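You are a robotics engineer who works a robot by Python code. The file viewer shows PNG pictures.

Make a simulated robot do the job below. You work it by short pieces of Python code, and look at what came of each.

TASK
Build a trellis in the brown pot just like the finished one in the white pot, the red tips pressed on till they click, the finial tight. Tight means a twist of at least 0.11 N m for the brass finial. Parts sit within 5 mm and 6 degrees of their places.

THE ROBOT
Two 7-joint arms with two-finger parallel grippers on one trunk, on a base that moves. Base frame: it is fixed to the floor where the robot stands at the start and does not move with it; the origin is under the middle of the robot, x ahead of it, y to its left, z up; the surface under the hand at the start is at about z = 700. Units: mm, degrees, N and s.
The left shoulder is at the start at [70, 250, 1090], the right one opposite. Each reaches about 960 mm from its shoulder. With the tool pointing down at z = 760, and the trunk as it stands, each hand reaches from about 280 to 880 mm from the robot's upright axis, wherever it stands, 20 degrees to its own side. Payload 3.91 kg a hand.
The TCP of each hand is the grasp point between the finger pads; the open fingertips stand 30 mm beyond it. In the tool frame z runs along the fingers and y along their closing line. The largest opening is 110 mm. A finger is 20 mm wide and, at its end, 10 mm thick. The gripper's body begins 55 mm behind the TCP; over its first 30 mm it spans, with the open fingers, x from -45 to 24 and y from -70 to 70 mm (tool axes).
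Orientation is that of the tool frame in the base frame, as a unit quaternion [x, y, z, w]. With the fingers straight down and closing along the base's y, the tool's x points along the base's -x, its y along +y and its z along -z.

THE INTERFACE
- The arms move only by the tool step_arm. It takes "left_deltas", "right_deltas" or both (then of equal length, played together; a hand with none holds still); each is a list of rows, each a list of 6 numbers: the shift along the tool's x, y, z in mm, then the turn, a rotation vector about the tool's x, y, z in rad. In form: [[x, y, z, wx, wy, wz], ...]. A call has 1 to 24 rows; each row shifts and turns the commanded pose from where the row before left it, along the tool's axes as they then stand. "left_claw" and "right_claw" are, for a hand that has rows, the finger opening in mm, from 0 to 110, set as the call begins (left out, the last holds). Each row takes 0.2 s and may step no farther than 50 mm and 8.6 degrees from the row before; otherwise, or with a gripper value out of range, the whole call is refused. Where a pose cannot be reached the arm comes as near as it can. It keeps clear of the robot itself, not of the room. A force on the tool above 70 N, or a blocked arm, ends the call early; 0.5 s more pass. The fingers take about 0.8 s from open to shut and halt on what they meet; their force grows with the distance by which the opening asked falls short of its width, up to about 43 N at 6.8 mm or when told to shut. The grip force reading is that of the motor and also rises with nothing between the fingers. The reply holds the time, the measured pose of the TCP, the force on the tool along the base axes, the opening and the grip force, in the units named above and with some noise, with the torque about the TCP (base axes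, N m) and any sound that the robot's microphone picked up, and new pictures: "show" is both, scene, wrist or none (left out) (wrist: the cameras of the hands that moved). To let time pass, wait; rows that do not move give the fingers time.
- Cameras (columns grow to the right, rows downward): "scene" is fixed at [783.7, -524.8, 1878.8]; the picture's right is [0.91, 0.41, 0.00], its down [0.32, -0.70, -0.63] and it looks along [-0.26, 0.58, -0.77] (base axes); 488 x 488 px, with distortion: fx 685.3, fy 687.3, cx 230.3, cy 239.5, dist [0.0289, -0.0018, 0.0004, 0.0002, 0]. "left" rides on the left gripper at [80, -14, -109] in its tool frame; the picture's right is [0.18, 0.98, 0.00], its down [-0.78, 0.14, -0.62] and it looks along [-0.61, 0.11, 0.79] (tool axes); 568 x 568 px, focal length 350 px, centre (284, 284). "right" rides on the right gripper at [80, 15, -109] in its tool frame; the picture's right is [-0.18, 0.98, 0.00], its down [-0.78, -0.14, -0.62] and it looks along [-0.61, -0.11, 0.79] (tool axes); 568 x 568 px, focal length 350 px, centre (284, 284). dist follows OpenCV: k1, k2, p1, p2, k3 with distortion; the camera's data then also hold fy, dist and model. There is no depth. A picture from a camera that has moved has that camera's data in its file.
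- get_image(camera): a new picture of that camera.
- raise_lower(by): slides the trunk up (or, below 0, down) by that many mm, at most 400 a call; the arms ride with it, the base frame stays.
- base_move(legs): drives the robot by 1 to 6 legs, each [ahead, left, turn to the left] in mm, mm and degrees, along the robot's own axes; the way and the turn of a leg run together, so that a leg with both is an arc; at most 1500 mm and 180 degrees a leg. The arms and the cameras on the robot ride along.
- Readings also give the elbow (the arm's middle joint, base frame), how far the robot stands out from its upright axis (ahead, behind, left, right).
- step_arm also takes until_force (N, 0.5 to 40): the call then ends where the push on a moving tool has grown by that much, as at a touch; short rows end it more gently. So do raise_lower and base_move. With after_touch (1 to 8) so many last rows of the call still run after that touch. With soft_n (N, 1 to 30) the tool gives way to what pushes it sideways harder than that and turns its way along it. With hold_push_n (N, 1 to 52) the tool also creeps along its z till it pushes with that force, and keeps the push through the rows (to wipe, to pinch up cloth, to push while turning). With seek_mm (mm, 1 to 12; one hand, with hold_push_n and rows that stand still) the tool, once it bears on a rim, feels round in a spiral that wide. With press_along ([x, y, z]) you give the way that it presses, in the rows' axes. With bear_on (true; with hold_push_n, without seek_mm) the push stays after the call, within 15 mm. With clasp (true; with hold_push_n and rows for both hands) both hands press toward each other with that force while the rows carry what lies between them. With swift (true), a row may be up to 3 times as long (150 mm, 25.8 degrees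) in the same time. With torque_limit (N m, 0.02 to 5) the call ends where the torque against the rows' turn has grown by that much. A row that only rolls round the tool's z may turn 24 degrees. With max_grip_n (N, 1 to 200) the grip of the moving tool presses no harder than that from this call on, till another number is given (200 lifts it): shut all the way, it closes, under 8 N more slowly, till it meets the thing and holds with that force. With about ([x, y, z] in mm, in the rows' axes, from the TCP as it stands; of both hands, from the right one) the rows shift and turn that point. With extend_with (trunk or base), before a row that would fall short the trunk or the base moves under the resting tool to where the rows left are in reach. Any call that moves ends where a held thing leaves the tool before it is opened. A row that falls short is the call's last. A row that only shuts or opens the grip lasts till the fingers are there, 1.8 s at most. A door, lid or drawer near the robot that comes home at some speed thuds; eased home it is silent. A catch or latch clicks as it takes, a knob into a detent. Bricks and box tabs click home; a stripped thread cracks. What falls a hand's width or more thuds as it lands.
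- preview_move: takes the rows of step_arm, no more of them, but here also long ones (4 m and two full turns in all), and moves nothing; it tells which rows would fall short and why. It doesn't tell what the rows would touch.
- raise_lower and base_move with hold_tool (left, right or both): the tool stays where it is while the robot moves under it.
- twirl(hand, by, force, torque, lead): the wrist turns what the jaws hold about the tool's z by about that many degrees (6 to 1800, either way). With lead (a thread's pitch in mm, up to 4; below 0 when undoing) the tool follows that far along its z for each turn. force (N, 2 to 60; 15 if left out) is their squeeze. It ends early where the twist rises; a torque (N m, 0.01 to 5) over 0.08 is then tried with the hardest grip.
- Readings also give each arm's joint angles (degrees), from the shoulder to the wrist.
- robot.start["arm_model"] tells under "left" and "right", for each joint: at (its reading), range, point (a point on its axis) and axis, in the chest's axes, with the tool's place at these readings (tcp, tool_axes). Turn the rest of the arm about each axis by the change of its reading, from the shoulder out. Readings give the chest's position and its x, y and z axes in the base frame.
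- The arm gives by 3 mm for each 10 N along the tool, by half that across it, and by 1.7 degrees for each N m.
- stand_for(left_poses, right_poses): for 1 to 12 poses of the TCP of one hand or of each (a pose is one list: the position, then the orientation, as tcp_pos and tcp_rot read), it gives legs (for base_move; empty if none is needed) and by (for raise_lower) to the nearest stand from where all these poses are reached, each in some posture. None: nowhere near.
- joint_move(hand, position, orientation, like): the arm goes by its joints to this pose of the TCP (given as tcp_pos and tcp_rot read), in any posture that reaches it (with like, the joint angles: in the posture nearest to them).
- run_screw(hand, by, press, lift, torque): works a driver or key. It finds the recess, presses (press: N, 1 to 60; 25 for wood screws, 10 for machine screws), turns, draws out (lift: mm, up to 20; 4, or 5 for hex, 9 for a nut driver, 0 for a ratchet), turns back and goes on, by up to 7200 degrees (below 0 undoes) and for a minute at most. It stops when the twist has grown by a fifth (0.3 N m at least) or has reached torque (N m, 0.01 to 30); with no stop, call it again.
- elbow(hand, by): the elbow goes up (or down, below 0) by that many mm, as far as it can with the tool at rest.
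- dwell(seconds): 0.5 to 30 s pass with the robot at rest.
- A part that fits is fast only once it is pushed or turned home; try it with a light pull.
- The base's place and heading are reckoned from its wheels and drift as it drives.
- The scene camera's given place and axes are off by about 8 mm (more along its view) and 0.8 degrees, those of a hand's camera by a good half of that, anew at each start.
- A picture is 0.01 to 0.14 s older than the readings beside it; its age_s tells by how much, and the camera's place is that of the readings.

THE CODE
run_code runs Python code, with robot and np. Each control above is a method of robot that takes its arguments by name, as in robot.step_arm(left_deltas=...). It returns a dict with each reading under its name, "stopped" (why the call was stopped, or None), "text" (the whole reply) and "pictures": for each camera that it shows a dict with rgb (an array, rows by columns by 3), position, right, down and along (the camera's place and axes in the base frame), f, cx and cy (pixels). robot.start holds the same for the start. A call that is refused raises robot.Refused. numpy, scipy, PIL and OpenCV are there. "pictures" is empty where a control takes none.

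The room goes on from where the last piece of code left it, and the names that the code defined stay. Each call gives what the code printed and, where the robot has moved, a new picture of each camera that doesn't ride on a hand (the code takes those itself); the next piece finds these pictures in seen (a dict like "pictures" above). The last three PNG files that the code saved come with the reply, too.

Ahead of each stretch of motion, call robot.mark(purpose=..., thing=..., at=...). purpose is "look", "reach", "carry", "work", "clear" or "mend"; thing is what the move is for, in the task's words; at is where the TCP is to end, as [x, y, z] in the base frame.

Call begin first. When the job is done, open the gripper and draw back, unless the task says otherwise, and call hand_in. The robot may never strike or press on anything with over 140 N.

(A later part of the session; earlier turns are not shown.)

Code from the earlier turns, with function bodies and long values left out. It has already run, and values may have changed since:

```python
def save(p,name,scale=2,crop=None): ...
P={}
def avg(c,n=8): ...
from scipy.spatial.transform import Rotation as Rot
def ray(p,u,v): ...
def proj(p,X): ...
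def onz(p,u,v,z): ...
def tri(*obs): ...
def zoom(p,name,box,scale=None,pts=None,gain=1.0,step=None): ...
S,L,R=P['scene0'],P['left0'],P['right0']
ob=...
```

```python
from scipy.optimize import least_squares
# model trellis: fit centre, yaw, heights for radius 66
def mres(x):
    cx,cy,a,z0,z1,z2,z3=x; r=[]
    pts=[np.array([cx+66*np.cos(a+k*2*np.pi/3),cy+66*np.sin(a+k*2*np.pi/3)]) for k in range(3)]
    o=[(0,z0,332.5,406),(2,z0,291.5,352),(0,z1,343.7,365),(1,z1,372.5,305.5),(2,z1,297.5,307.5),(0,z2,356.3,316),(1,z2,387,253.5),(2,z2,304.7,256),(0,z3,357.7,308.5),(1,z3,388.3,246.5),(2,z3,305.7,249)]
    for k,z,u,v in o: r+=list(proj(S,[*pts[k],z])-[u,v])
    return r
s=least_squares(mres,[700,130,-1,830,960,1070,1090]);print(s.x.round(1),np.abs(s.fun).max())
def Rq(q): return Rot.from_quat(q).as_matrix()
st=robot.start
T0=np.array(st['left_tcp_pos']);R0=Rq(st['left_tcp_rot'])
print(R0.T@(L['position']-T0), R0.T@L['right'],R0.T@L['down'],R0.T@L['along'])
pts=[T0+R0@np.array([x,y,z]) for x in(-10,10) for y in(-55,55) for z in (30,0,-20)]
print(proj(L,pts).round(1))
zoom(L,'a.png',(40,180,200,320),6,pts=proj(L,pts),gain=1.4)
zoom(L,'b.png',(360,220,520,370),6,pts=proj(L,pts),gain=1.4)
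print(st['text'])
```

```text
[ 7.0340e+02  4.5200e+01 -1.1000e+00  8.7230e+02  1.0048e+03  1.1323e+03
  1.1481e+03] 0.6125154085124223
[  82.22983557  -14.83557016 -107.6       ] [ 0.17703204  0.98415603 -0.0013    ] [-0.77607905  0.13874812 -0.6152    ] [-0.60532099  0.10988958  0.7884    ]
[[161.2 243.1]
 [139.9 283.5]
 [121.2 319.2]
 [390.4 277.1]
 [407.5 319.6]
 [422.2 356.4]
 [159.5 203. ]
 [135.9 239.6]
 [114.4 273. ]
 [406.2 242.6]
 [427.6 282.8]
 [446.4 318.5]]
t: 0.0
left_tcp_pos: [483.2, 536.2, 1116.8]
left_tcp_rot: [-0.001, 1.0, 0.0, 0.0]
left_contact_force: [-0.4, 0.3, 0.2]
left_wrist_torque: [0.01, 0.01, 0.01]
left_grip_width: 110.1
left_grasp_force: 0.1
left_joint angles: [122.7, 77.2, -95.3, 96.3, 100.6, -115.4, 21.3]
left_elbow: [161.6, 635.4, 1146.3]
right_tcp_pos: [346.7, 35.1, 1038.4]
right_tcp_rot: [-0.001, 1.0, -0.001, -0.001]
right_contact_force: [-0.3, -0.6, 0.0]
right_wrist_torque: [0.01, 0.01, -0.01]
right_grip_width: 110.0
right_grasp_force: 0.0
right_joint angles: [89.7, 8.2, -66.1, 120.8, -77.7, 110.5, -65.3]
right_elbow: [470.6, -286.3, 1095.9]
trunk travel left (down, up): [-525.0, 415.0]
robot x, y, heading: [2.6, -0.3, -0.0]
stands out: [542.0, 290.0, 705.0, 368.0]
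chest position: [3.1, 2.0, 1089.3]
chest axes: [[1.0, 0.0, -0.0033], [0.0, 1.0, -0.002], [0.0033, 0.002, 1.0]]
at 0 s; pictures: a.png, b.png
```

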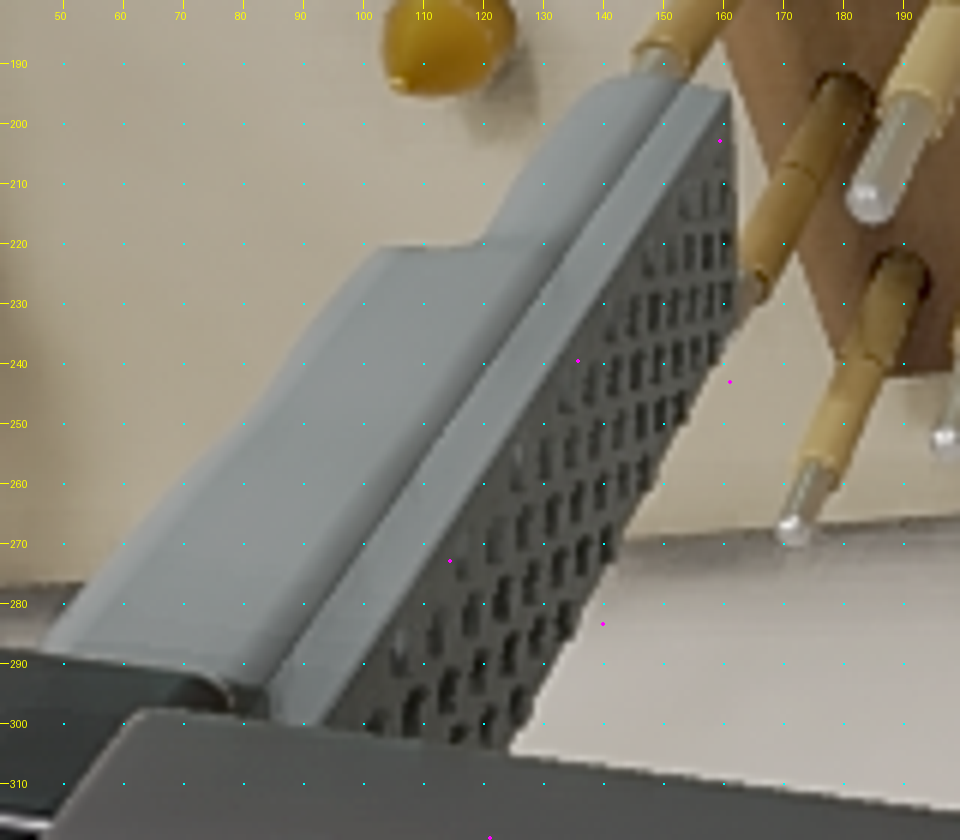

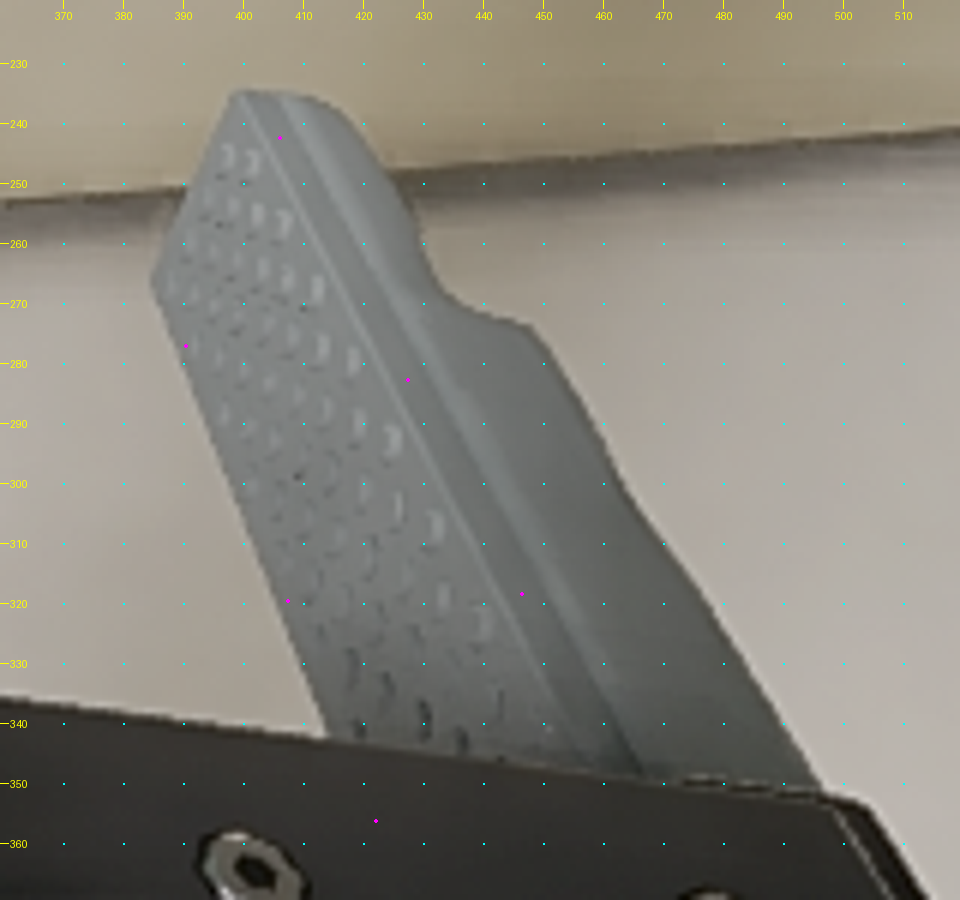

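```python
from scipy.spatial.transform import Slerp
ST={'r':robot.start}
def upd(r):
    ST['r']=r; return r
def pose():
    r=ST['r']; return np.array(r['left_tcp_pos'],float),Rq(r['left_tcp_rot'])
RD=np.diag([-1.,1,-1])
def Ryaw(a): return Rot.from_euler('z',a,degrees=True).as_matrix()@RD
def yawof(Rm): return np.degrees(np.arctan2(-Rm[0,1],Rm[1,1]))
def smooth_path(p0,wps,rad=40):
    pts=[np.array(p0,float)]+[np.array(w,float) for w in wps]
    out=[pts[0]]
    rads=rad if hasattr(rad,'__len__') else [rad]*len(pts)
    for i in range(1,len(pts)-1):
        a,b,c=pts[i-1],pts[i],pts[i+1]
        la,lc=np.linalg.norm(b-a),np.linalg.norm(c-b)
        ra=min(rads[i-1],la*(0.5 if i>1 else 0.9)); rc=min(rads[i-1],lc*(0.5 if i<len(pts)-2 else 0.9))
        s=b+(a-b)/la*ra; e=b+(c-b)/lc*rc
        for t in np.linspace(0,1,15): out.append((1-t)**2*s+2*t*(1-t)*b+t*t*e)
    out.append(pts[-1]); return np.array(out)
def plan(wps,Rt=None,vmax=42,rad=40,n=None,rspan=(0,1),p0=None,R0=None,ramp=2):
    if p0 is None: p0,R0=pose()
    if Rt is None: Rt=R0
    if np.isscalar(Rt): Rt=Ryaw(Rt)
    path=smooth_path(p0,wps,rad)
    d=np.r_[0,np.cumsum(np.linalg.norm(np.diff(path,axis=0),axis=1))]
    rv=Rot.from_matrix(R0.T@Rt).as_rotvec()
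    N=n or 1
    while True:
        i=np.arange(N); w=np.minimum(1,np.minimum((i+1)/(ramp+1),(N-i)/(ramp+1))); s=np.r_[0,np.cumsum(w)/w.sum()]
        f=np.clip((s-rspan[0])/(rspan[1]-rspan[0]),0,1)
        if (np.diff(s).max()*d[-1]<=vmax and np.diff(f).max()*np.linalg.norm(rv)<=np.radians(8.2)): break
        N+=1
    ps=np.stack([np.interp(s*d[-1],d,path[:,k]) for k in range(3)],1)
    Rs=[R0@Rot.from_rotvec(rv*x).as_matrix() for x in f]
    rows=[[*map(float,Rs[i].T@(ps[i+1]-ps[i])),*map(float,Rot.from_matrix(Rs[i].T@Rs[i+1]).as_rotvec())] for i in range(N)]
    return rows,ps
def rep(r=None):
    r=r or ST['r']; Rm=Rq(r['left_tcp_rot'])
    print('t',r['t'],'pos',r['left_tcp_pos'],'yaw %.2f'%yawof(Rm),'zaxis',Rm[:,2].round(4),'F',r['left_contact_force'],'Tq',r['left_wrist_torque'],'w',r['left_grip_width'],'gf',r['left_grasp_force'],'stop',r['stopped'])
    print('   joints',r['left_joint angles'],'elbow',r['left_elbow'],'trunk',r['trunk travel left (down, up)'],'base',r['robot x, y, heading'])
    for l in r['text'].split('\n'):
        if not l.startswith(('t:','left_','right_','trunk travel','robot x','stands out','chest ')): print('   |',l)
def go(wps,Rt=None,claw=None,vmax=42,rad=40,n=None,rspan=(0,1),hold=0,ramp=2,**kw):
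    rows,ps=plan(wps,Rt,vmax,rad,n,rspan,ramp=ramp)
    rows+= [[0.]*6]*hold
    while rows:
        a=dict(left_deltas=rows[:24],**kw); rows=rows[24:]
        if claw is not None: a['left_claw']=claw
        r=upd(robot.step_arm(**a))
        if r['stopped']: break
    rep(); return r
def snap(name,n=6,scene=True):
    p=avg('left',n); p['T'],p['R']=pose(); p['w']=ST['r']['left_grip_width']; P[name]=p
    if scene: P['s_'+name]=avg('scene',n)
    return p
print(robot.get_image(camera='left')['text'])
rows,ps=plan([(571,455,985)],17.5)
print(robot.preview_move(left_deltas=rows)['text'])
robot.mark(purpose='reach',thing='long cane',at=[571,455,985])
r=go([(571,455,985)],17.5,claw=44,show='wrist')
q=r['pictures']['left']; T,Rm=pose(); print(Rm.T@(q['position']-T), r['left_tcp_rot'])
p=snap('h1'); print(Rm.T@(p['position']-T))
save(p,'a.png',2)
```

```text
taken
every row is in reach
t 2.5 pos [569.3, 456.0, 988.1] yaw 17.25 zaxis [-4.e-03 -6.e-04 -1.e+00] F [0.4, -0.1, 0.7] Tq [0.03, 0.0, 0.02] w 43.5 gf 0.0 stop None
   joints [109.5, 67.3, -101.9, 96.4, 98.0, -95.4, 46.0] elbow [232.9, 608.6, 1142.0] trunk [-525.0, 415.0] base [2.6, -0.3, -0.0]
   | left joints allow a turn about the tool's z of: [210.0, -120.0]
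[  82.58428972  -17.3572867  -106.98476382] [-0.15, 0.989, 0.0, -0.002]
[  82.58428972  -17.3572867  -106.98476382]
at 3 s; pictures: scene, a.png
```

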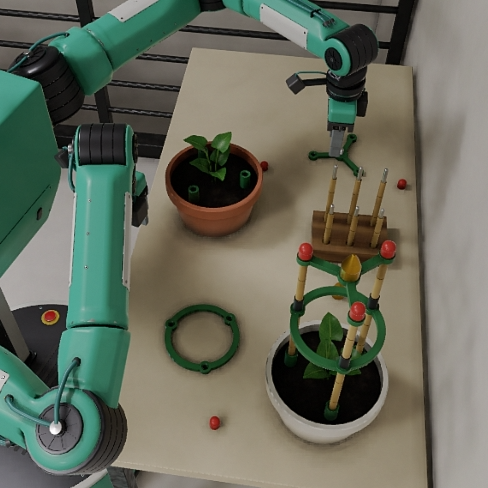

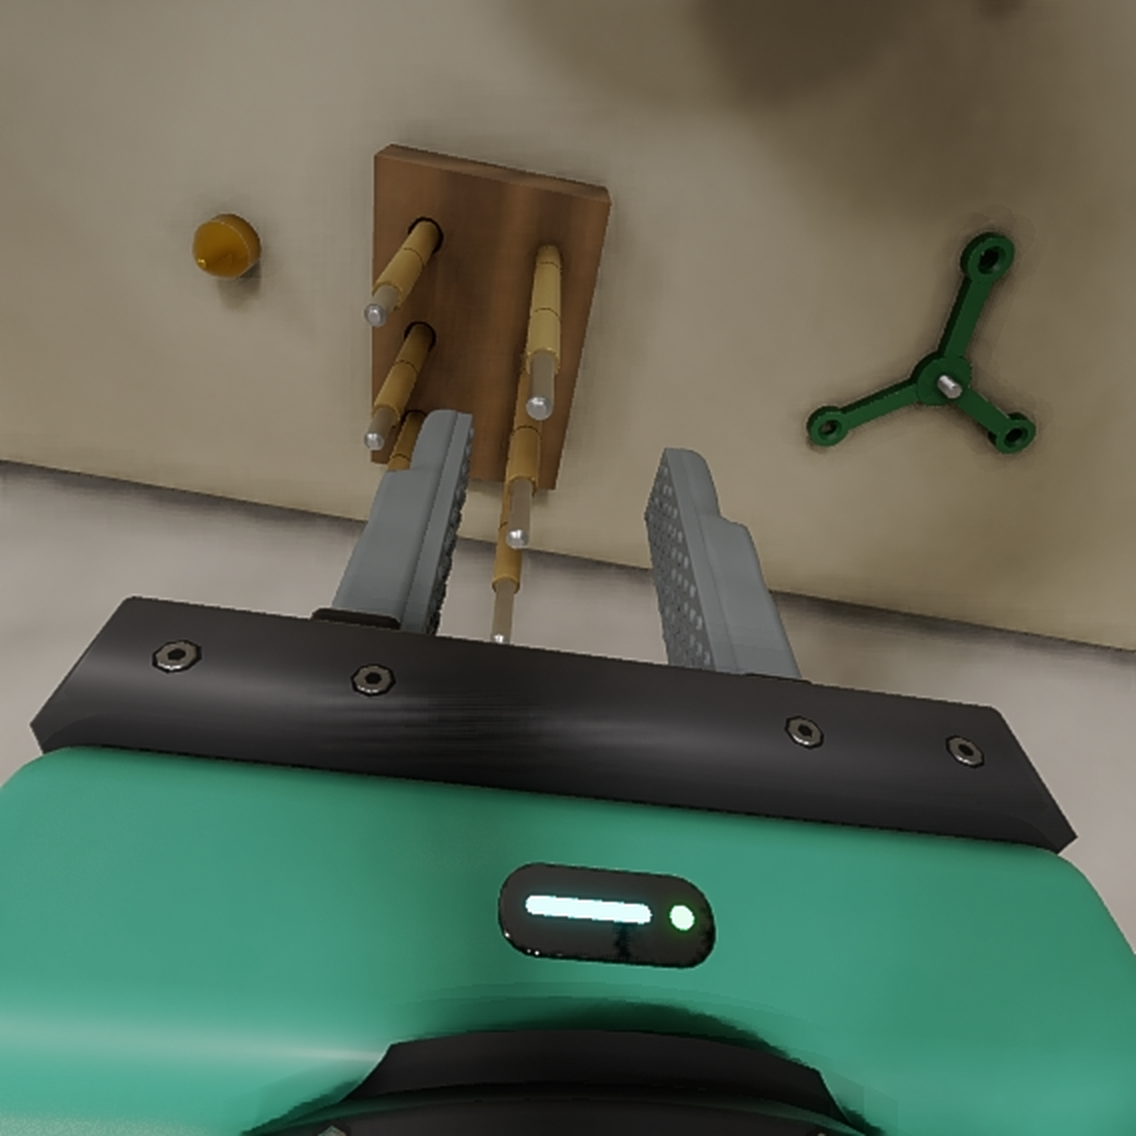

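```python
p=P['h1']
for q in (L,p):
    Rm=R0 if q is L else q['R']
    print((Rm.T@np.array([q['right'],q['down'],q['along']]).T).T.round(4))
zoom(p,'a.png',(170,60,320,250),6,gain=1.3)
zoom(p,'b.png',(390,105,530,240),7,gain=1.3)
zoom(p,'c.png',(180,190,400,345),5,gain=1.3)
print(r['text'])
```

```text
[[ 0.177   0.9842 -0.0013]
 [-0.7761  0.1387 -0.6152]
 [-0.6053  0.1099  0.7884]]
[[ 0.1805  0.9835 -0.0028]
 [-0.7754  0.1406 -0.6156]
 [-0.6051  0.1133  0.788 ]]
t: 2.5
left_tcp_pos: [569.3, 456.0, 988.1]
left_tcp_rot: [-0.15, 0.989, 0.0, -0.002]
left_contact_force: [0.4, -0.1, 0.7]
left_wrist_torque: [0.03, 0.0, 0.02]
left_grip_width: 43.5
left_grasp_force: 0.0
left_joint angles: [109.5, 67.3, -101.9, 96.4, 98.0, -95.4, 46.0]
left_elbow: [232.9, 608.6, 1142.0]
right_tcp_pos: [346.5, 35.0, 1038.0]
right_tcp_rot: [-0.001, 1.0, -0.001, -0.001]
right_contact_force: [0.0, -0.3, -0.3]
right_wrist_torque: [0.03, 0.01, 0.04]
right_grip_width: 110.0
right_grasp_force: 0.1
right_joint angles: [89.7, 8.1, -66.1, 120.7, -77.6, 110.6, -65.2]
right_elbow: [470.1, -287.8, 1095.9]
left joints allow a turn about the tool's z of: [210.0, -120.0]
trunk travel left (down, up): [-525.0, 415.0]
robot x, y, heading: [2.6, -0.3, -0.0]
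stands out: [623.0, 290.0, 687.0, 367.0]
chest position: [4.6, 2.4, 1088.9]
chest axes: [[1.0, -0.0001, -0.0036], [0.0001, 1.0, -0.0018], [0.0036, 0.0018, 1.0]]
at 3 s; pictures: a.png, b.png, c.png
```

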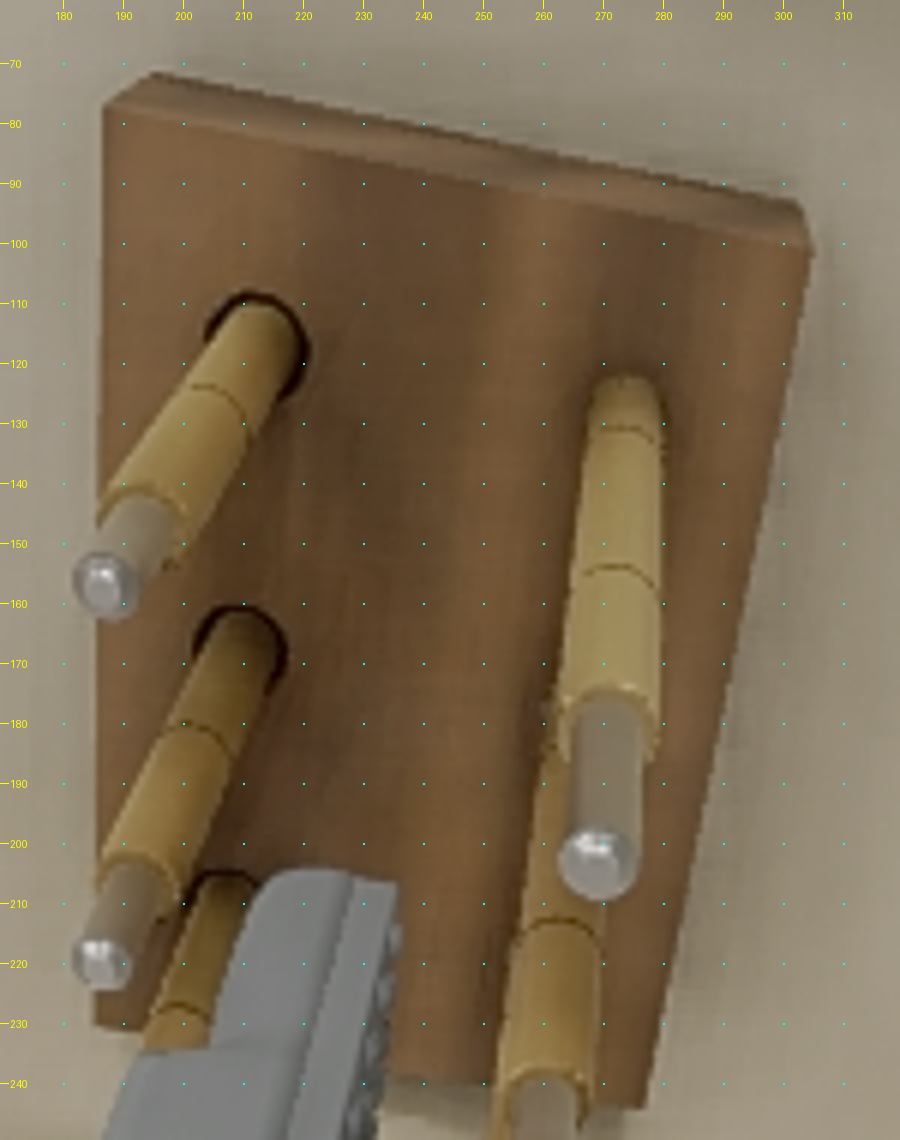

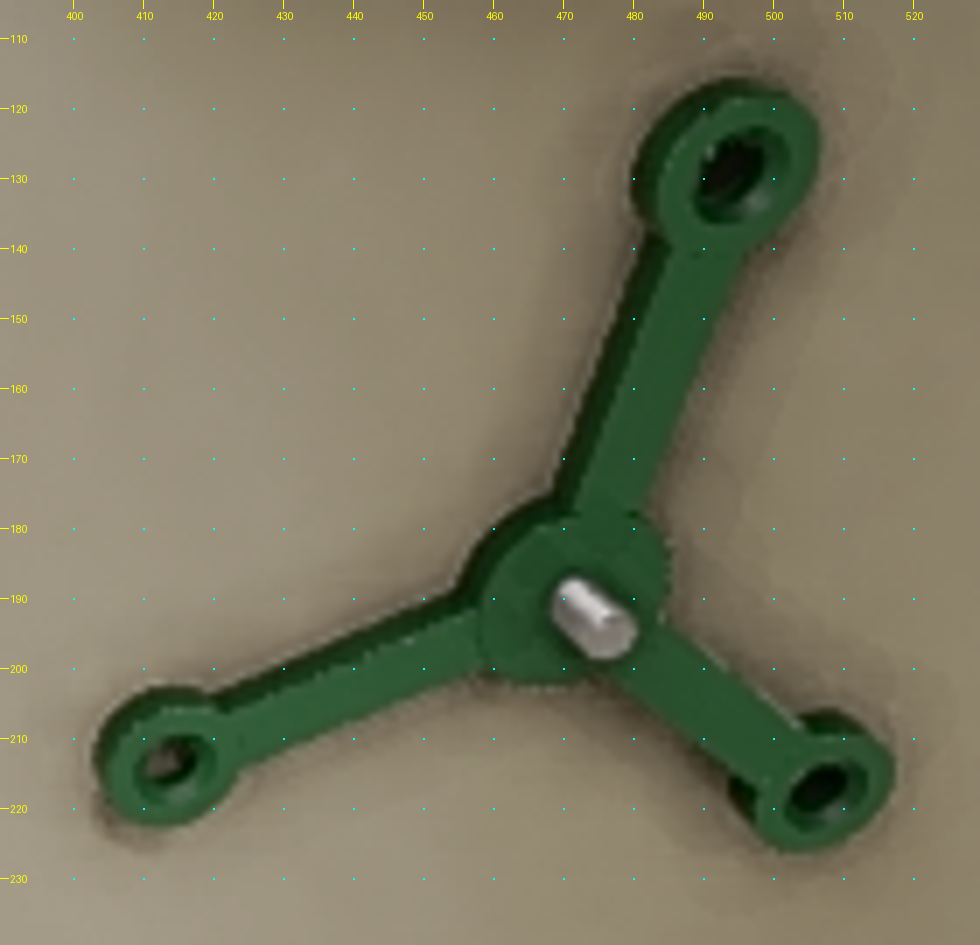

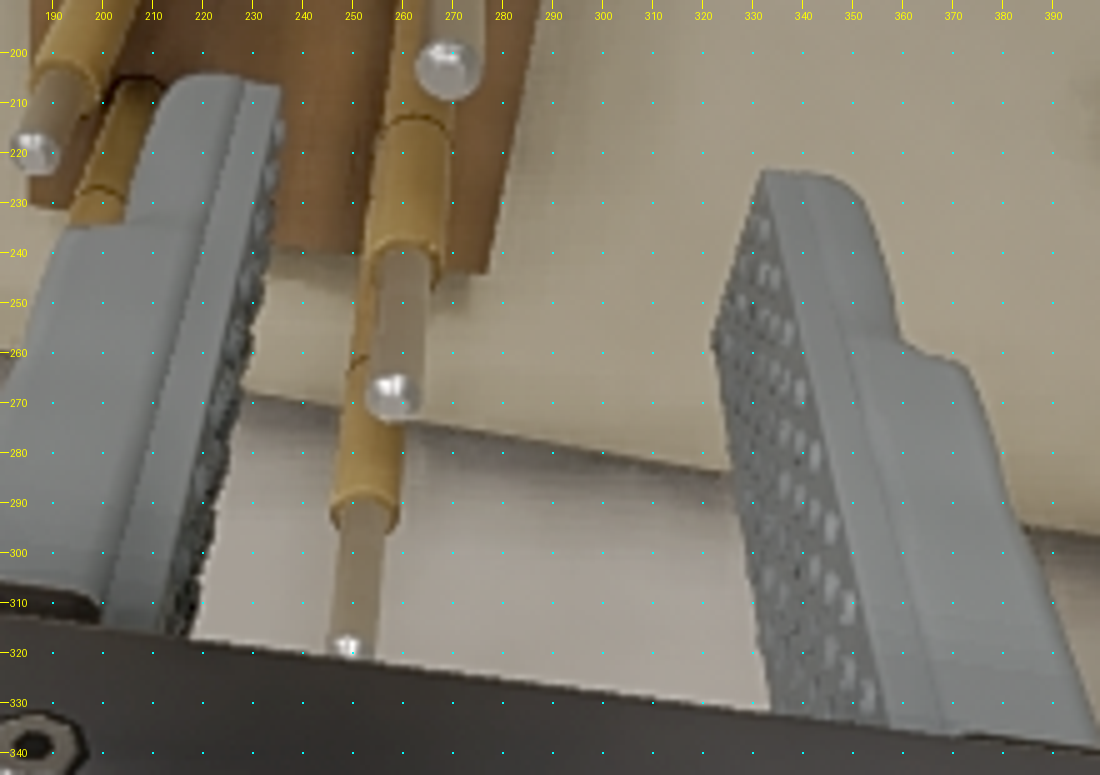

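```python
L['T'],L['R'],L['w']=T0,R0,110.1
OB={'left0':dict(L1=(184.5,212.8),L2=(197.5,252.8),L3=(208.8,287.2),S3=(171.7,267.7),hS1=(169.3,163.5),hS2=(179.5,197),hS3=(189.3,226),c3=(145,143.5),c1=(224,133),c2=(245,236.5),b3=(153.5,135.8),b1=(226.7,126.3),spA=(375.2,104.2),spB=(421.3,164.8),spC=(343.7,184.2),stud=(382,156.3),fin=(105.5,193.5),tip3=(326.3,241.3),L1sh=(191,199),L2sh=(203.5,238),L3sh=(213.8,272)),
'h1':dict(L1=(269.3,203),L2=(258.5,268.5),L3=(249.3,319.5),S1=(187,157),S2=(186.3,219.5),hS1=(212.3,117),hS2=(209.3,168),c3=(186.5,77),c1=(305,101),c2=(277,244),c4=(184.8,230),b3=(195,71.3),b1=(302.5,92.8),spA=(495.5,129.5),spB=(507.3,217.5),spC=(414.5,214.3),stud=(476.3,195),fin=(100.5,131),L1sh=(270.7,181.5),L2sh=(260.5,243.5),L3sh=(252.3,292.5),S1sh=(193,148.5),S2sh=(192.8,208)),
'scene0':dict(L1=(335,166),L2=(360.3,168),L3=(385.5,169.3),S1=(331.6,205.5),S2=(356.7,207.5),S3=(382,209.8),hS1=(325.5,240.5),hS2=(349.3,242.5),hS3=(373,244.5),c1=(312.8,210),c2=(385.5,216),spA=(312.7,153.8),spB=(351.3,136.5),stud=(341.3,149.3),tip3=(401.5,183.5),L1sh=(333.3,177.7),L2sh=(358.2,179.3),L3sh=(383.2,181.3),ringA=(170.5,323.5),ringB=(228.5,317.7),ringC=(204.2,366),tip1=(214.2,422.3)),
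'right0':dict(ringA=(335,123),ringB=(386.3,194.5),ringC=(299,208.5),tip1=(242.3,256.7))}
# finger pad corners: (picture, sx, sy, u, v); edge points (picture,sx,sy,u,v)
FC=[('left0',1,-1,161,194.5),('left0',1,1,398.5,235),('left0',-1,1,384.5,266.5),('h1',1,-1,235.7,206.7),('h1',1,1,332,223.5),('h1',-1,1,321.8,257)]
FE=[('left0',1,-1,93,300),('left0',1,1,459,348),('left0',-1,1,414,342.5),('h1',1,1,357.5,334.5),('h1',-1,1,333.5,331.5)]
def camR(p): 
    M=np.array([p['right'],p['down'],p['along']],float).T
    U,_,Vt=np.linalg.svd(M); return U@Vt
CN=np.array([80,-14.4,-109.]); 
a_=np.array([-80,14.4,105.9]);a_/=np.linalg.norm(a_)
RN=np.array([[0.1785,0.9839,0],[-0.7755,0.1407,-0.6155],[-0.6056,0.1099,0.7882]]).T
U,_,Vt=np.linalg.svd(RN);RN=U@Vt
def mk(p,pos,Rc):
    q=dict(p);q['position']=pos;q['right'],q['down'],q['along']=Rc.T;return q
def fproj(pos,Rc,p,X):
    c=(np.atleast_2d(X)-pos)@Rc; x=c[:,0]/c[:,2];y=c[:,1]/c[:,2]
    if 'dist' in p:
        k=p['dist'];r2=x*x+y*y;g=1+k[0]*r2+k[1]*r2*r2
        x,y=x*g+2*k[2]*x*y+k[3]*(r2+2*x*x),y*g+k[2]*(r2+2*y*y)+2*k[3]*x*y
    return np.stack([x*p['f']+p['cx'],y*p.get('fy',p['f'])+p['cy']],1)
def dR(v): return Rot.from_rotvec(np.radians(v)).as_matrix()
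EQZ=[('L1','L2','L3'),('S1','S2','S3'),('hS1','hS2','hS3','c1','c2','c3','c4'),('b1','b3'),('spA','spB','spC'),('L1sh','L2sh','L3sh'),('S1sh','S2sh'),('ringA','ringB','ringC'),('tip1','tip3')]
VERT=[('L1','L1sh'),('L2','L2sh'),('L3','L3sh'),('S1','S1sh','hS1'),('S2','S2sh','hS2'),('S3','hS3'),('c1','b1'),('c3','b3')]
def BA(src='cam',sp=0.5,sr=0.05,verbose=True,extra=None):
    names=sorted({k for o in OB.values() for k in o}); lp=[k for k in OB if k not in('scene0','right0')]
    X0=[]
    for n in names:
        o=[(P[k],*OB[k][n]) for k in OB if n in OB[k]]
        X0.append(tri(*o)[0] if len(o)>1 else onz(*o[0],X.get(n,[0,0,750])[2]))
    def unpack(x):
        cams={}
        m=x[0:6]
        for i,k in enumerate(lp):
            p=P[k];e=x[20+6*i:26+6*i]
            if src=='cam': pos,Rc=p['position'],camR(p)
            else: pos,Rc=p['T']+p['R']@CN,p['R']@RN
            cams[k]=(pos+Rc@m[:3]+e[:3],dR(e[3:])@Rc@dR(m[3:]))
        for k,m in(('scene0',x[6:12]),('right0',x[12:18])):
            Rc=camR(P[k]);cams[k]=(P[k]['position']+Rc@m[:3],Rc@dR(m[3:]))
        return cams,dict(zip(names,x[20+6*len(lp):].reshape(-1,3)))
    def res(x):
        cams,Xs=unpack(x);r=[]
        for k in OB:
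            r+=list(((fproj(*cams[k],P[k],np.array([Xs[n] for n in OB[k]]))-np.array(list(OB[k].values())))/0.4).ravel())
        mp,mR=CN+RN@x[:3],RN@dR(x[3:6])
        for k,sx,sy,u,v in FC: r+=list((fproj(mp,mR,L,[sx*x[18],sy*(P[k]['w']/2+x[19]),30])[0]-[u,v])/0.5)
        for k,sx,sy,u,v in FE:
            a,b=fproj(mp,mR,L,[[sx*x[18],sy*(P[k]['w']/2+x[19]),z] for z in(30,-20)]);d=(b-a)/np.linalg.norm(b-a)
            r.append((d[0]*(v-a[1])-d[1]*(u-a[0]))/0.7)
        r+=list(x[:6]/[4,4,7,.5,.5,.5])+list(x[6:12]/[6,6,12,.7,.7,.7])+list(x[12:18]/[4,4,7,.5,.5,.5])+[(x[18]-10)/1,(x[19]-.7)/.7]
        for i in range(len(lp)): r+=list(x[20+6*i:26+6*i]/([sp]*3+[sr]*3))
        for g in EQZ:
            g=[n for n in g if n in Xs]
            r+=[(Xs[n][2]-Xs[g[0]][2])/0.3 for n in g[1:]]
        for g in VERT:
            g=[n for n in g if n in Xs]
            for n in g[1:]: r+=list((Xs[n][:2]-Xs[g[0]][:2])/0.6)
        if extra: r+=extra(Xs)
        return np.array(r)
    x0=np.r_[np.zeros(18),10,.7,np.zeros(6*len(lp)),np.ravel(X0)]
    s=least_squares(res,x0,loss='soft_l1',f_scale=2,x_scale='jac')
    cams,Xs=unpack(s.x)
    if verbose:
        print(src,'cost',round(s.cost,1),'mount',s.x[:6].round(2),'scene',s.x[6:12].round(2),'right',s.x[12:18].round(2),'fing',s.x[18:20].round(2))
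        for i,k in enumerate(lp): print('  ',k,s.x[20+6*i:26+6*i].round(2))
    return s,cams,Xs
X={}
for src in('cam','tcp'):
    s,cams,Xs=BA(src,1.5,0.12)
    print({k:tuple(map(float,v.round(1))) for k,v in Xs.items()})
```

```text
cam cost 27.3 mount [ 0.28  2.02 -8.56 -0.27  0.37 -0.08] scene [ 0.09 -0.8  -2.62 -0.5   0.07  0.4 ] right [ 1.26  0.41 -2.23 -0.16  0.3  -0.45] fing [9.69 0.86]
   left0 [-0.17 -0.69  0.53 -0.09 -0.   -0.05]
   h1 [ 0.16  0.49 -0.72  0.06 -0.02  0.02]
{'L1': (578.2, 451.2, 904.2), 'L1sh': (578.1, 451.2, 870.8), 'L2': (625.5, 466.3, 904.1), 'L2sh': (625.8, 466.5, 870.8), 'L3': (673.0, 481.1, 904.2), 'L3sh': (673.4, 481.5, 870.8), 'S1': (596.2, 394.1, 852.3), 'S1sh': (596.5, 394.3, 831.7), 'S2': (643.5, 409.2, 852.3), 'S2sh': (643.3, 410.0, 831.7), 'S3': (691.3, 424.2, 852.3), 'b1': (541.8, 465.8, 699.4), 'b3': (574.9, 362.3, 699.4), 'c1': (541.6, 466.2, 739.0), 'c2': (693.2, 513.8, 739.1), 'c3': (574.6, 362.1, 739.0), 'c4': (725.8, 409.7, 739.0), 'fin': (653.0, 305.7, 750.1), 'hS1': (595.5, 394.4, 739.0), 'hS2': (643.4, 409.2, 739.1), 'hS3': (691.2, 424.3, 739.1), 'ringA': (376.3, 91.9, 709.9), 'ringB': (476.6, 151.8, 709.9), 'ringC': (477.4, 34.5, 709.8), 'spA': (474.6, 662.3, 710.8), 'spB': (540.9, 758.3, 710.8), 'spC': (591.3, 652.6, 710.8), 'stud': (535.9, 691.5, 723.7), 'tip1': (542.0, -60.8, 708.4), 'tip3': (697.0, 653.1, 708.4)}
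tcp cost 29.3 mount [ 0.05  1.97 -8.43 -0.28  0.45 -0.07] scene [ 1.54 -4.03 -2.67 -0.56  0.12  0.38] right [ 2.38  1.43 -2.25 -0.29  0.44 -0.37] fing [9.69 0.83]
   left0 [-0.43  0.33  0.55 -0.06  0.01 -0.12]
   h1 [ 0.26 -0.84 -0.97  0.09 -0.01  0.09]
{'L1': (580.0, 453.0, 906.2), 'L1sh': (579.9, 453.0, 872.9), 'L2': (627.3, 468.1, 906.1), 'L2sh': (627.5, 468.3, 872.9), 'L3': (674.6, 482.9, 906.2), 'L3sh': (675.1, 483.2, 872.8), 'S1': (598.0, 396.0, 854.2), 'S1sh': (598.4, 396.2, 833.6), 'S2': (645.3, 411.1, 854.3), 'S2sh': (645.2, 411.8, 833.6), 'S3': (693.1, 426.1, 854.2), 'b1': (543.9, 467.5, 701.4), 'b3': (576.9, 364.1, 701.4), 'c1': (543.6, 467.9, 741.0), 'c2': (695.0, 515.5, 741.1), 'c3': (576.6, 364.0, 741.0), 'c4': (727.7, 411.4, 741.0), 'fin': (655.6, 307.1, 750.7), 'hS1': (597.5, 396.2, 741.0), 'hS2': (645.3, 411.0, 741.1), 'hS3': (693.0, 426.2, 741.1), 'ringA': (378.3, 93.9, 711.8), 'ringB': (478.5, 153.7, 711.8), 'ringC': (479.3, 36.5, 711.7), 'spA': (476.7, 663.8, 712.4), 'spB': (543.0, 759.8, 712.4), 'spC': (593.3, 654.2, 712.4), 'stud': (538.0, 693.0, 725.4), 'tip1': (543.9, -58.7, 710.2), 'tip3': (698.9, 654.8, 710.2)}
at 3 s; pictures: none, as the robot has not moved
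```

```python
s,cams,X=BA('cam',1.5,0.12,False)
MP,MR=CN+RN@s.x[:3],RN@dR(s.x[3:6]); MX=s.x[:6].copy()
def toolof(pos,Rc):
    Rt=Rc@MR.T; return pos-Rt@MP,Rt
def corr(p):
    Rc=camR(p); return p['position']+Rc@MX[:3],Rc@dR(MX[3:])
Tt,Rt=toolof(*cams['h1']); off=P['h1']['T']-Tt
print('true tool',Tt,'off',off,Rt.T@(X['L1']-Tt),Rt.T@(X['L1sh']-Tt),yawof(Rt),Rt[:,2])
tg=np.array([*X['L1sh'][:2],864.])+off
robot.mark(purpose='reach',thing='long cane',at=list(tg))
r=go([tg+[0,0,85],tg],17.5,vmax=30,rad=20)
p=snap('g1')
print('cam-derived tool',toolof(*corr(p))[0], 'off',p['T']-toolof(*corr(p))[0])
ax=[p['T']+p['R']@[0,0,z] for z in range(-20,170,10)]
pts=fproj(MP,MR,p,[[0,0,z] for z in range(-20,170,10)])
zoom(p,'a.png',(160,60,400,340),4,pts=pts,gain=1.3)
```

```text
true tool [567.68635348 453.46937276 985.45336652] off [1.61364652 2.53062724 2.64663348] [-9.63463183 -5.64827081 81.2375468 ] [ -9.66763483  -5.75527207 114.5838865 ] 17.386468333033303 [-0.00474521  0.00295435 -0.99998438]
t 4.3 pos [581.4, 451.4, 865.7] yaw 17.36 zaxis [ 0.0014  0.0043 -1.    ] F [0.0, -0.8, -0.3] Tq [-0.01, -0.04, 0.0] w 43.5 gf 0.0 stop None
   joints [99.4, 66.4, -106.6, 96.0, 92.5, -81.6, 46.3] elbow [245.6, 607.1, 1110.6] trunk [-525.0, 415.0] base [2.6, -0.3, -0.0]
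   | left joints allow a turn about the tool's z of: [210.0, -120.0]
cam-derived tool [579.7175507  451.39862598 865.30846241] off [1.68244930e+00 1.37401911e-03 3.91537595e-01]
at 4 s; pictures: scene, a.png
```

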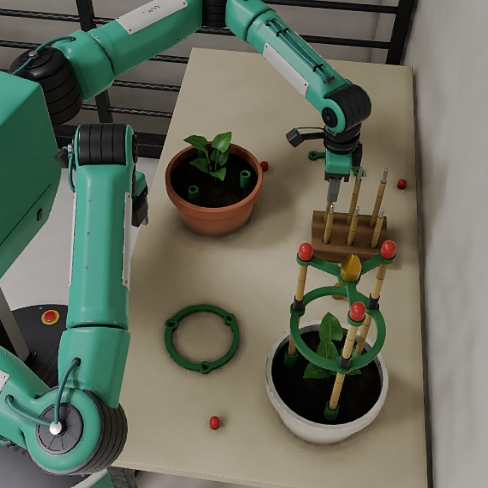

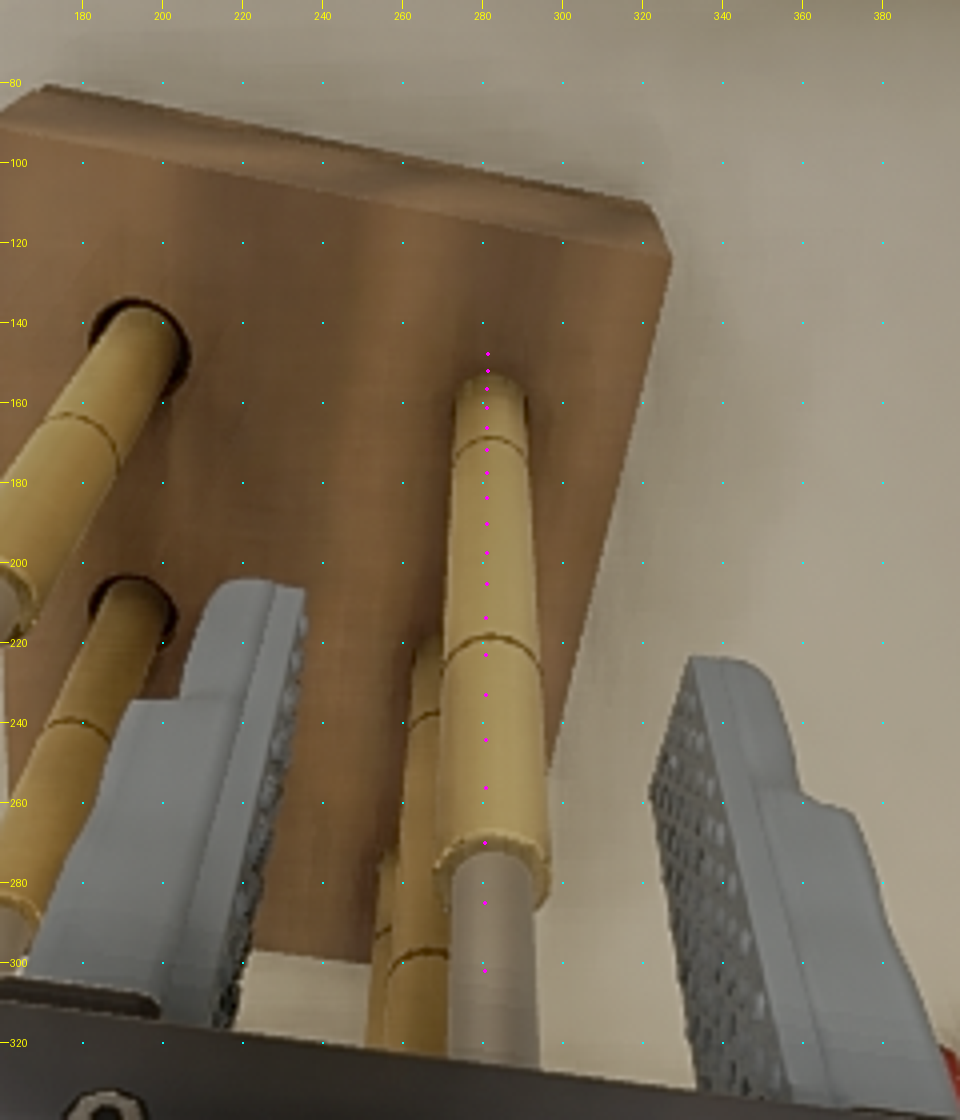

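```python
p=P['g1']
def pp(p,Xw,cam=None):
    return fproj(*(cam or corr(p)),p,np.array(Xw,float))
names=list(X); uv=pp(p,[X[n] for n in names])
print({n:tuple(map(float,u.round(1))) for n,u in zip(names,uv) if 0<u[0]<568 and 0<u[1]<345})
zoom(p,'a.png',(120,70,340,310),5,pts=uv,gain=1.3)
zoom(p,'b.png',(0,50,568,380),2,pts=uv,gain=1.3)
```

```text
{'L1': (282.5, 337.6), 'L1sh': (282.3, 275.2), 'S1': (141.3, 228.4), 'S1sh': (155.4, 207.1), 'S2': (148.2, 313.9), 'S2sh': (160.6, 288.3), 'b1': (322.1, 107.5), 'b3': (171.2, 77.2), 'c1': (328.4, 121.2), 'c2': (283.5, 302.5), 'c3': (155.3, 86.9), 'c4': (162.6, 286.1), 'fin': (33.9, 163.5), 'hS1': (194.6, 143.7), 'hS2': (192.4, 210.9), 'hS3': (191.1, 264.1), 'spC': (463.5, 262.2), 'stud': (550.5, 241.4), 'tip3': (391.9, 330.0)}
at 4 s; pictures: a.png, b.png
```

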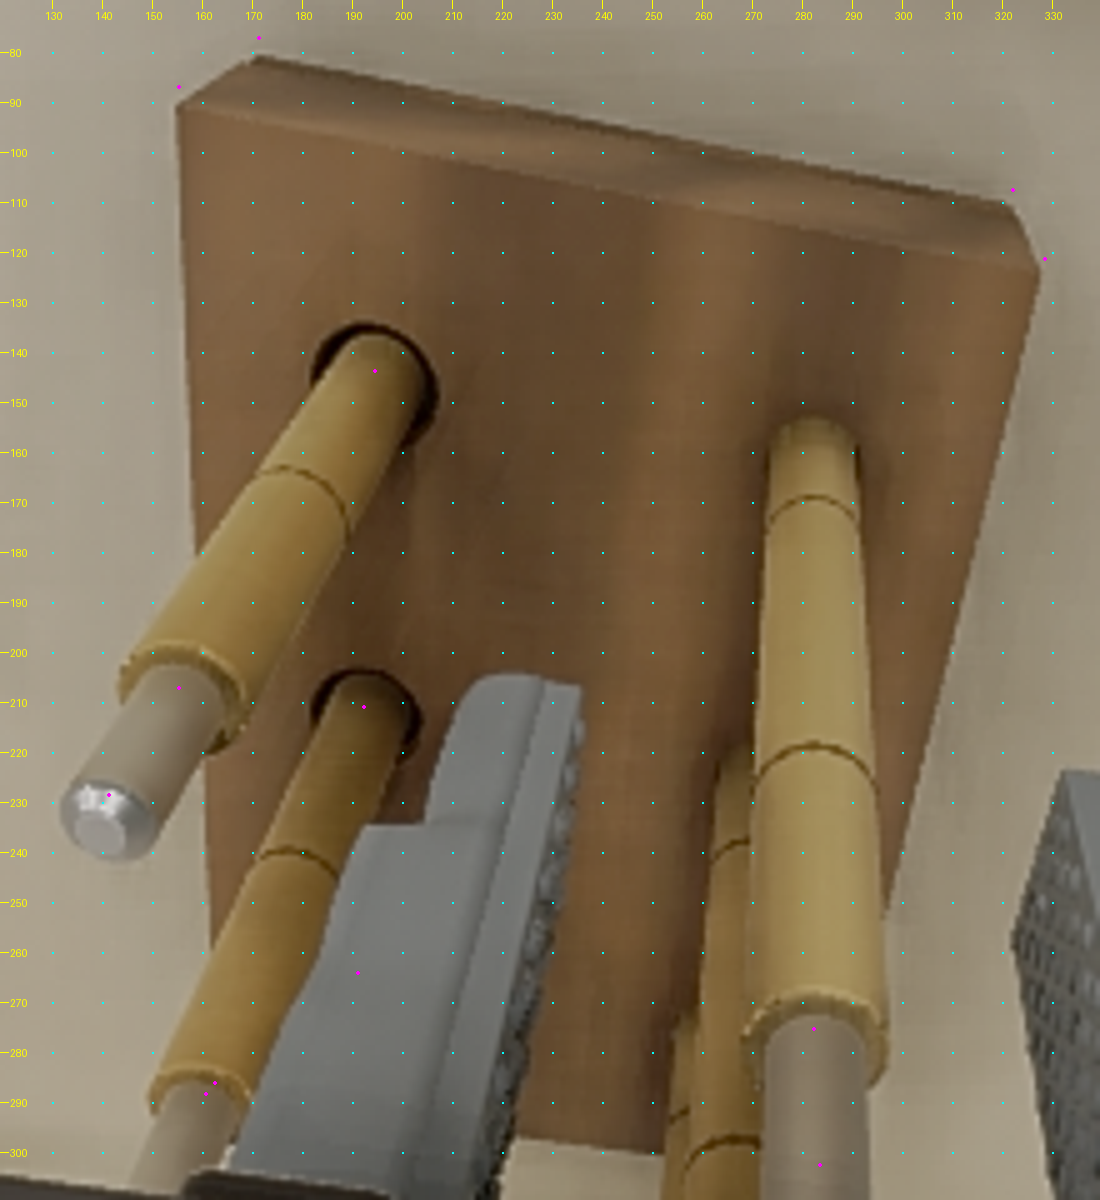

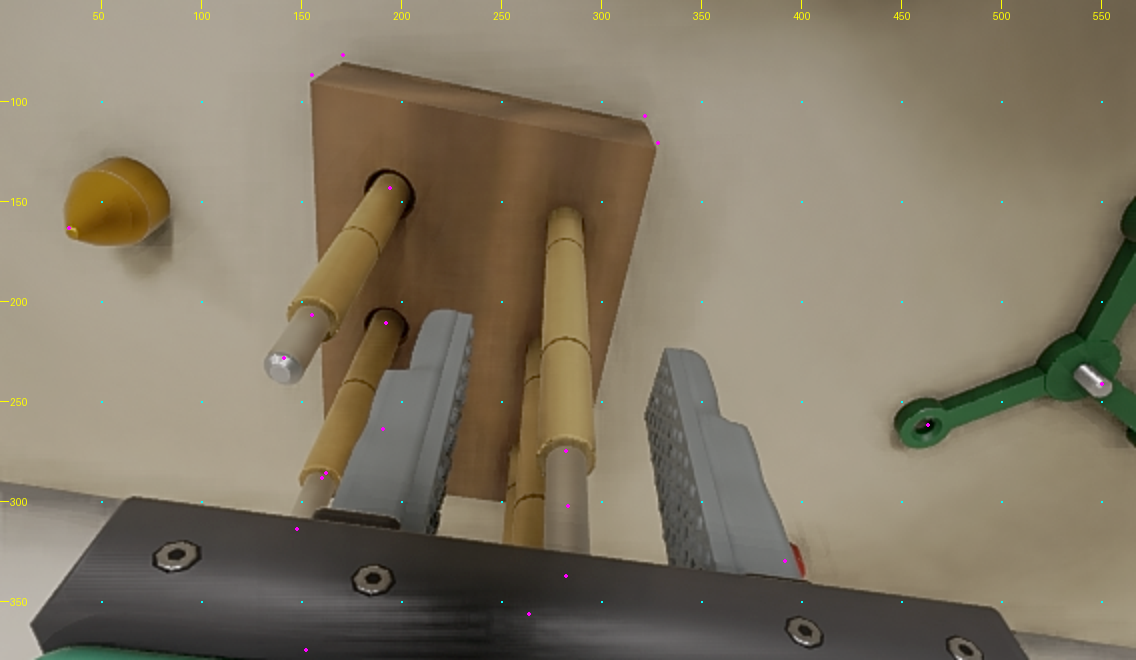

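```python
OB['g1']=dict(L1sh=(282.5,279.3),S1=(141.3,233),S1sh=(156,209.5),S2sh=(159.5,291.5),b1=(321.5,110.3),b3=(170.8,80.5),c1=(327.5,123.5),c3=(154.5,90.3),hS1=(194.3,146.3),hS2=(192.6,213.3),fin=(35,166),spC=(460.5,262),stud=(550,242.3))
for src in('tcp','cam'):
    s,cams,Xs=BA(src,1.5,0.12)
    MP,MR=CN+RN@s.x[:3],RN@dR(s.x[3:6]); MX=s.x[:6].copy()
    print({k:tuple(map(float,v.round(1))) for k,v in Xs.items() if k in('L1','L1sh','L3','S1','b1','spA','fin')})
    for k in('left0','h1','g1'):
        Tt,Rt=toolof(*cams[k]);print('   ',k,Tt.round(1),P[k]['T'],'yaw %.2f'%yawof(Rt),Rt[:,2].round(4),(Rt.T@(Xs['L1sh']-Tt)).round(1))
X=Xs
p2=robot.get_image(camera='left')['pictures']['left'];print(p2['position'],P['g1']['position'])
```

```text
tcp cost 41.3 mount [ 0.11  1.98 -8.43 -0.27  0.43 -0.08] scene [ 0.84 -6.2  -5.77 -0.71  0.15  0.37] right [ 1.92  1.   -1.65 -0.24  0.39 -0.4 ] fing [9.68 0.83]
   left0 [-0.3  -0.03  0.72 -0.04  0.02 -0.08]
   h1 [ 0.75 -1.11 -1.48  0.03 -0.03  0.09]
   g1 [-0.51  0.62  0.19  0.02  0.   -0.04]
{'L1': (580.7, 452.6, 905.2), 'L1sh': (580.7, 452.6, 871.9), 'L3': (675.7, 482.6, 905.2), 'S1': (598.9, 395.4, 853.4), 'b1': (544.7, 467.2, 700.0), 'fin': (658.5, 304.9, 745.6), 'spA': (477.2, 665.3, 707.9)}
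    left0 [ 482.9  536.  1117.5] [ 483.2  536.2 1116.8] yaw 0.04 [-3.e-04 -8.e-04 -1.e+00] [-97.8 -83.2 245.6]
    h1 [570.1 455.1 986.7] [569.3 456.  988.1] yaw 17.34 [-3.4e-03 -1.0e-04 -1.0e+00] [ -9.8  -5.6 114.8]
    g1 [580.9 452.  865.9] [581.4 451.4 865.7] yaw 17.32 [ 0.0013  0.0046 -1.    ] [ 0.   0.7 -6. ]
cam cost 40.6 mount [ 0.22  1.95 -8.48 -0.29  0.39 -0.09] scene [-0.27 -4.2  -3.41 -0.65  0.12  0.36] right [ 1.43  0.35 -1.53 -0.16  0.34 -0.46] fing [9.68 0.84]
   left0 [ 0.1  -0.78  0.87 -0.07 -0.01  0.01]
   h1 [ 0.67  0.95 -0.76 -0.02 -0.06  0.04]
   g1 [-0.73 -0.49 -0.39  0.07  0.04 -0.07]
{'L1': (578.8, 451.4, 904.2), 'L1sh': (578.7, 451.5, 870.9), 'L3': (673.7, 481.4, 904.2), 'S1': (597.0, 394.3, 852.5), 'b1': (542.8, 466.1, 699.3), 'fin': (656.0, 304.5, 745.7), 'spA': (475.3, 663.9, 707.6)}
    left0 [ 481.   534.8 1116.2] [ 483.2  536.2 1116.8] yaw 0.04 [-5.e-04 -1.e-04 -1.e+00] [-97.8 -83.4 245.3]
    h1 [568.3 453.8 985.4] [569.3 456.  988.1] yaw 17.40 [-0.004   0.0016 -1.    ] [ -9.7  -5.6 114.4]
    g1 [579.  451.  864.9] [581.4 451.4 865.7] yaw 17.38 [ 0.0014  0.0056 -1.    ] [ 0.   0.6 -6. ]
[507.5 413.2 974. ] [507.5 413.2 974. ]
at 4 s; pictures: none, as the robot has not moved
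```

```python
SC=mk(S,*cams['scene0'])
def mres(x):
    cx,cy,a,z0,z1,z2,z3=x; r=[]
    pts=[np.array([cx+RR*np.cos(a+k*2*np.pi/3),cy+RR*np.sin(a+k*2*np.pi/3)]) for k in range(3)]
    o=[(0,z0,332.5,406),(2,z0,291.5,352),(0,z1,343.7,365),(1,z1,372.5,305.5),(2,z1,297.5,307.5),(0,z2,356.3,316),(1,z2,387,253.5),(2,z2,304.7,256),(0,z3,357.7,308.5),(1,z3,388.3,246.5),(2,z3,305.7,249)]
    for k,z,u,v in o: r+=list(proj(SC,[*pts[k],z])-[u,v])
    return r
print([np.linalg.norm(X[a]-X[b])/3**.5 for a,b in(('spA','spB'),('spB','spC'),('spC','spA'),('ringA','ringB'),('ringB','ringC'),('ringC','ringA'))])
for RR in(67,68):
    s_=least_squares(mres,[700,130,-1,830,960,1070,1090]);print(s_.x.round(1),np.abs(s_.fun).max())
for z in(820,835,850,865):
    a,b=onz(SC,192.9,188.5,z),onz(SC,244.7,173.3,z); m=(a+b)/2;d=b-a
    c=m+np.array([-d[1],d[0],0])*3**.5/2
    print(z,a.round(1),b.round(1),c.round(1),np.linalg.norm(d).round(1),proj(SC,c).round(1))
# pot rim and foot
for z in (820,835,850):
    pts=np.array([onz(SC,*uv,z) for uv in[(165,177),(262.3,178),(212,211.3),(213,140.5)]]);print(z,pts.mean(0).round(1),np.linalg.norm(pts[0]-pts[1]).round(1))
print(onz(SC,214,236,700))
```

```text
[np.float64(67.75606765168055), np.float64(68.4121839243243), np.float64(68.15339933404648), np.float64(67.52423229938027), np.float64(67.80007889337202), np.float64(67.22071143034825)]
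[ 7.0680e+02  4.7800e+01 -1.1000e+00  8.4770e+02  9.8580e+02  1.1178e+03
  1.1341e+03] 0.6227914740589995
[ 7.0560e+02  5.6300e+01 -1.1000e+00  8.3230e+02  9.7240e+02  1.1064e+03
  1.1230e+03] 0.6227914515403086
820 [306.9 350.5 820. ] [389.8 435.6 820. ] [274.6 464.8 820. ] 118.8 [202.2 149.6]
835 [313.6 338.1 835. ] [395.4 422.1 835. ] [281.8 450.9 835. ] 117.1 [202.2 149.6]
850 [320.3 325.8 850. ] [400.9 408.5 850. ] [289.  436.9 850. ] 115.5 [202.2 149.6]
865 [327.1 313.5 865. ] [406.4 395.  865. ] [296.1 423.  865. ] 113.8 [202.2 149.6]
820 [330.6 401.1 820. ] 208.9
835 [337. 388. 835.] 205.9
850 [343.4 375.  850. ] 203.0
[358.80902138 338.57028614 700.        ]
at 4 s; pictures: none, as the robot has not moved
```

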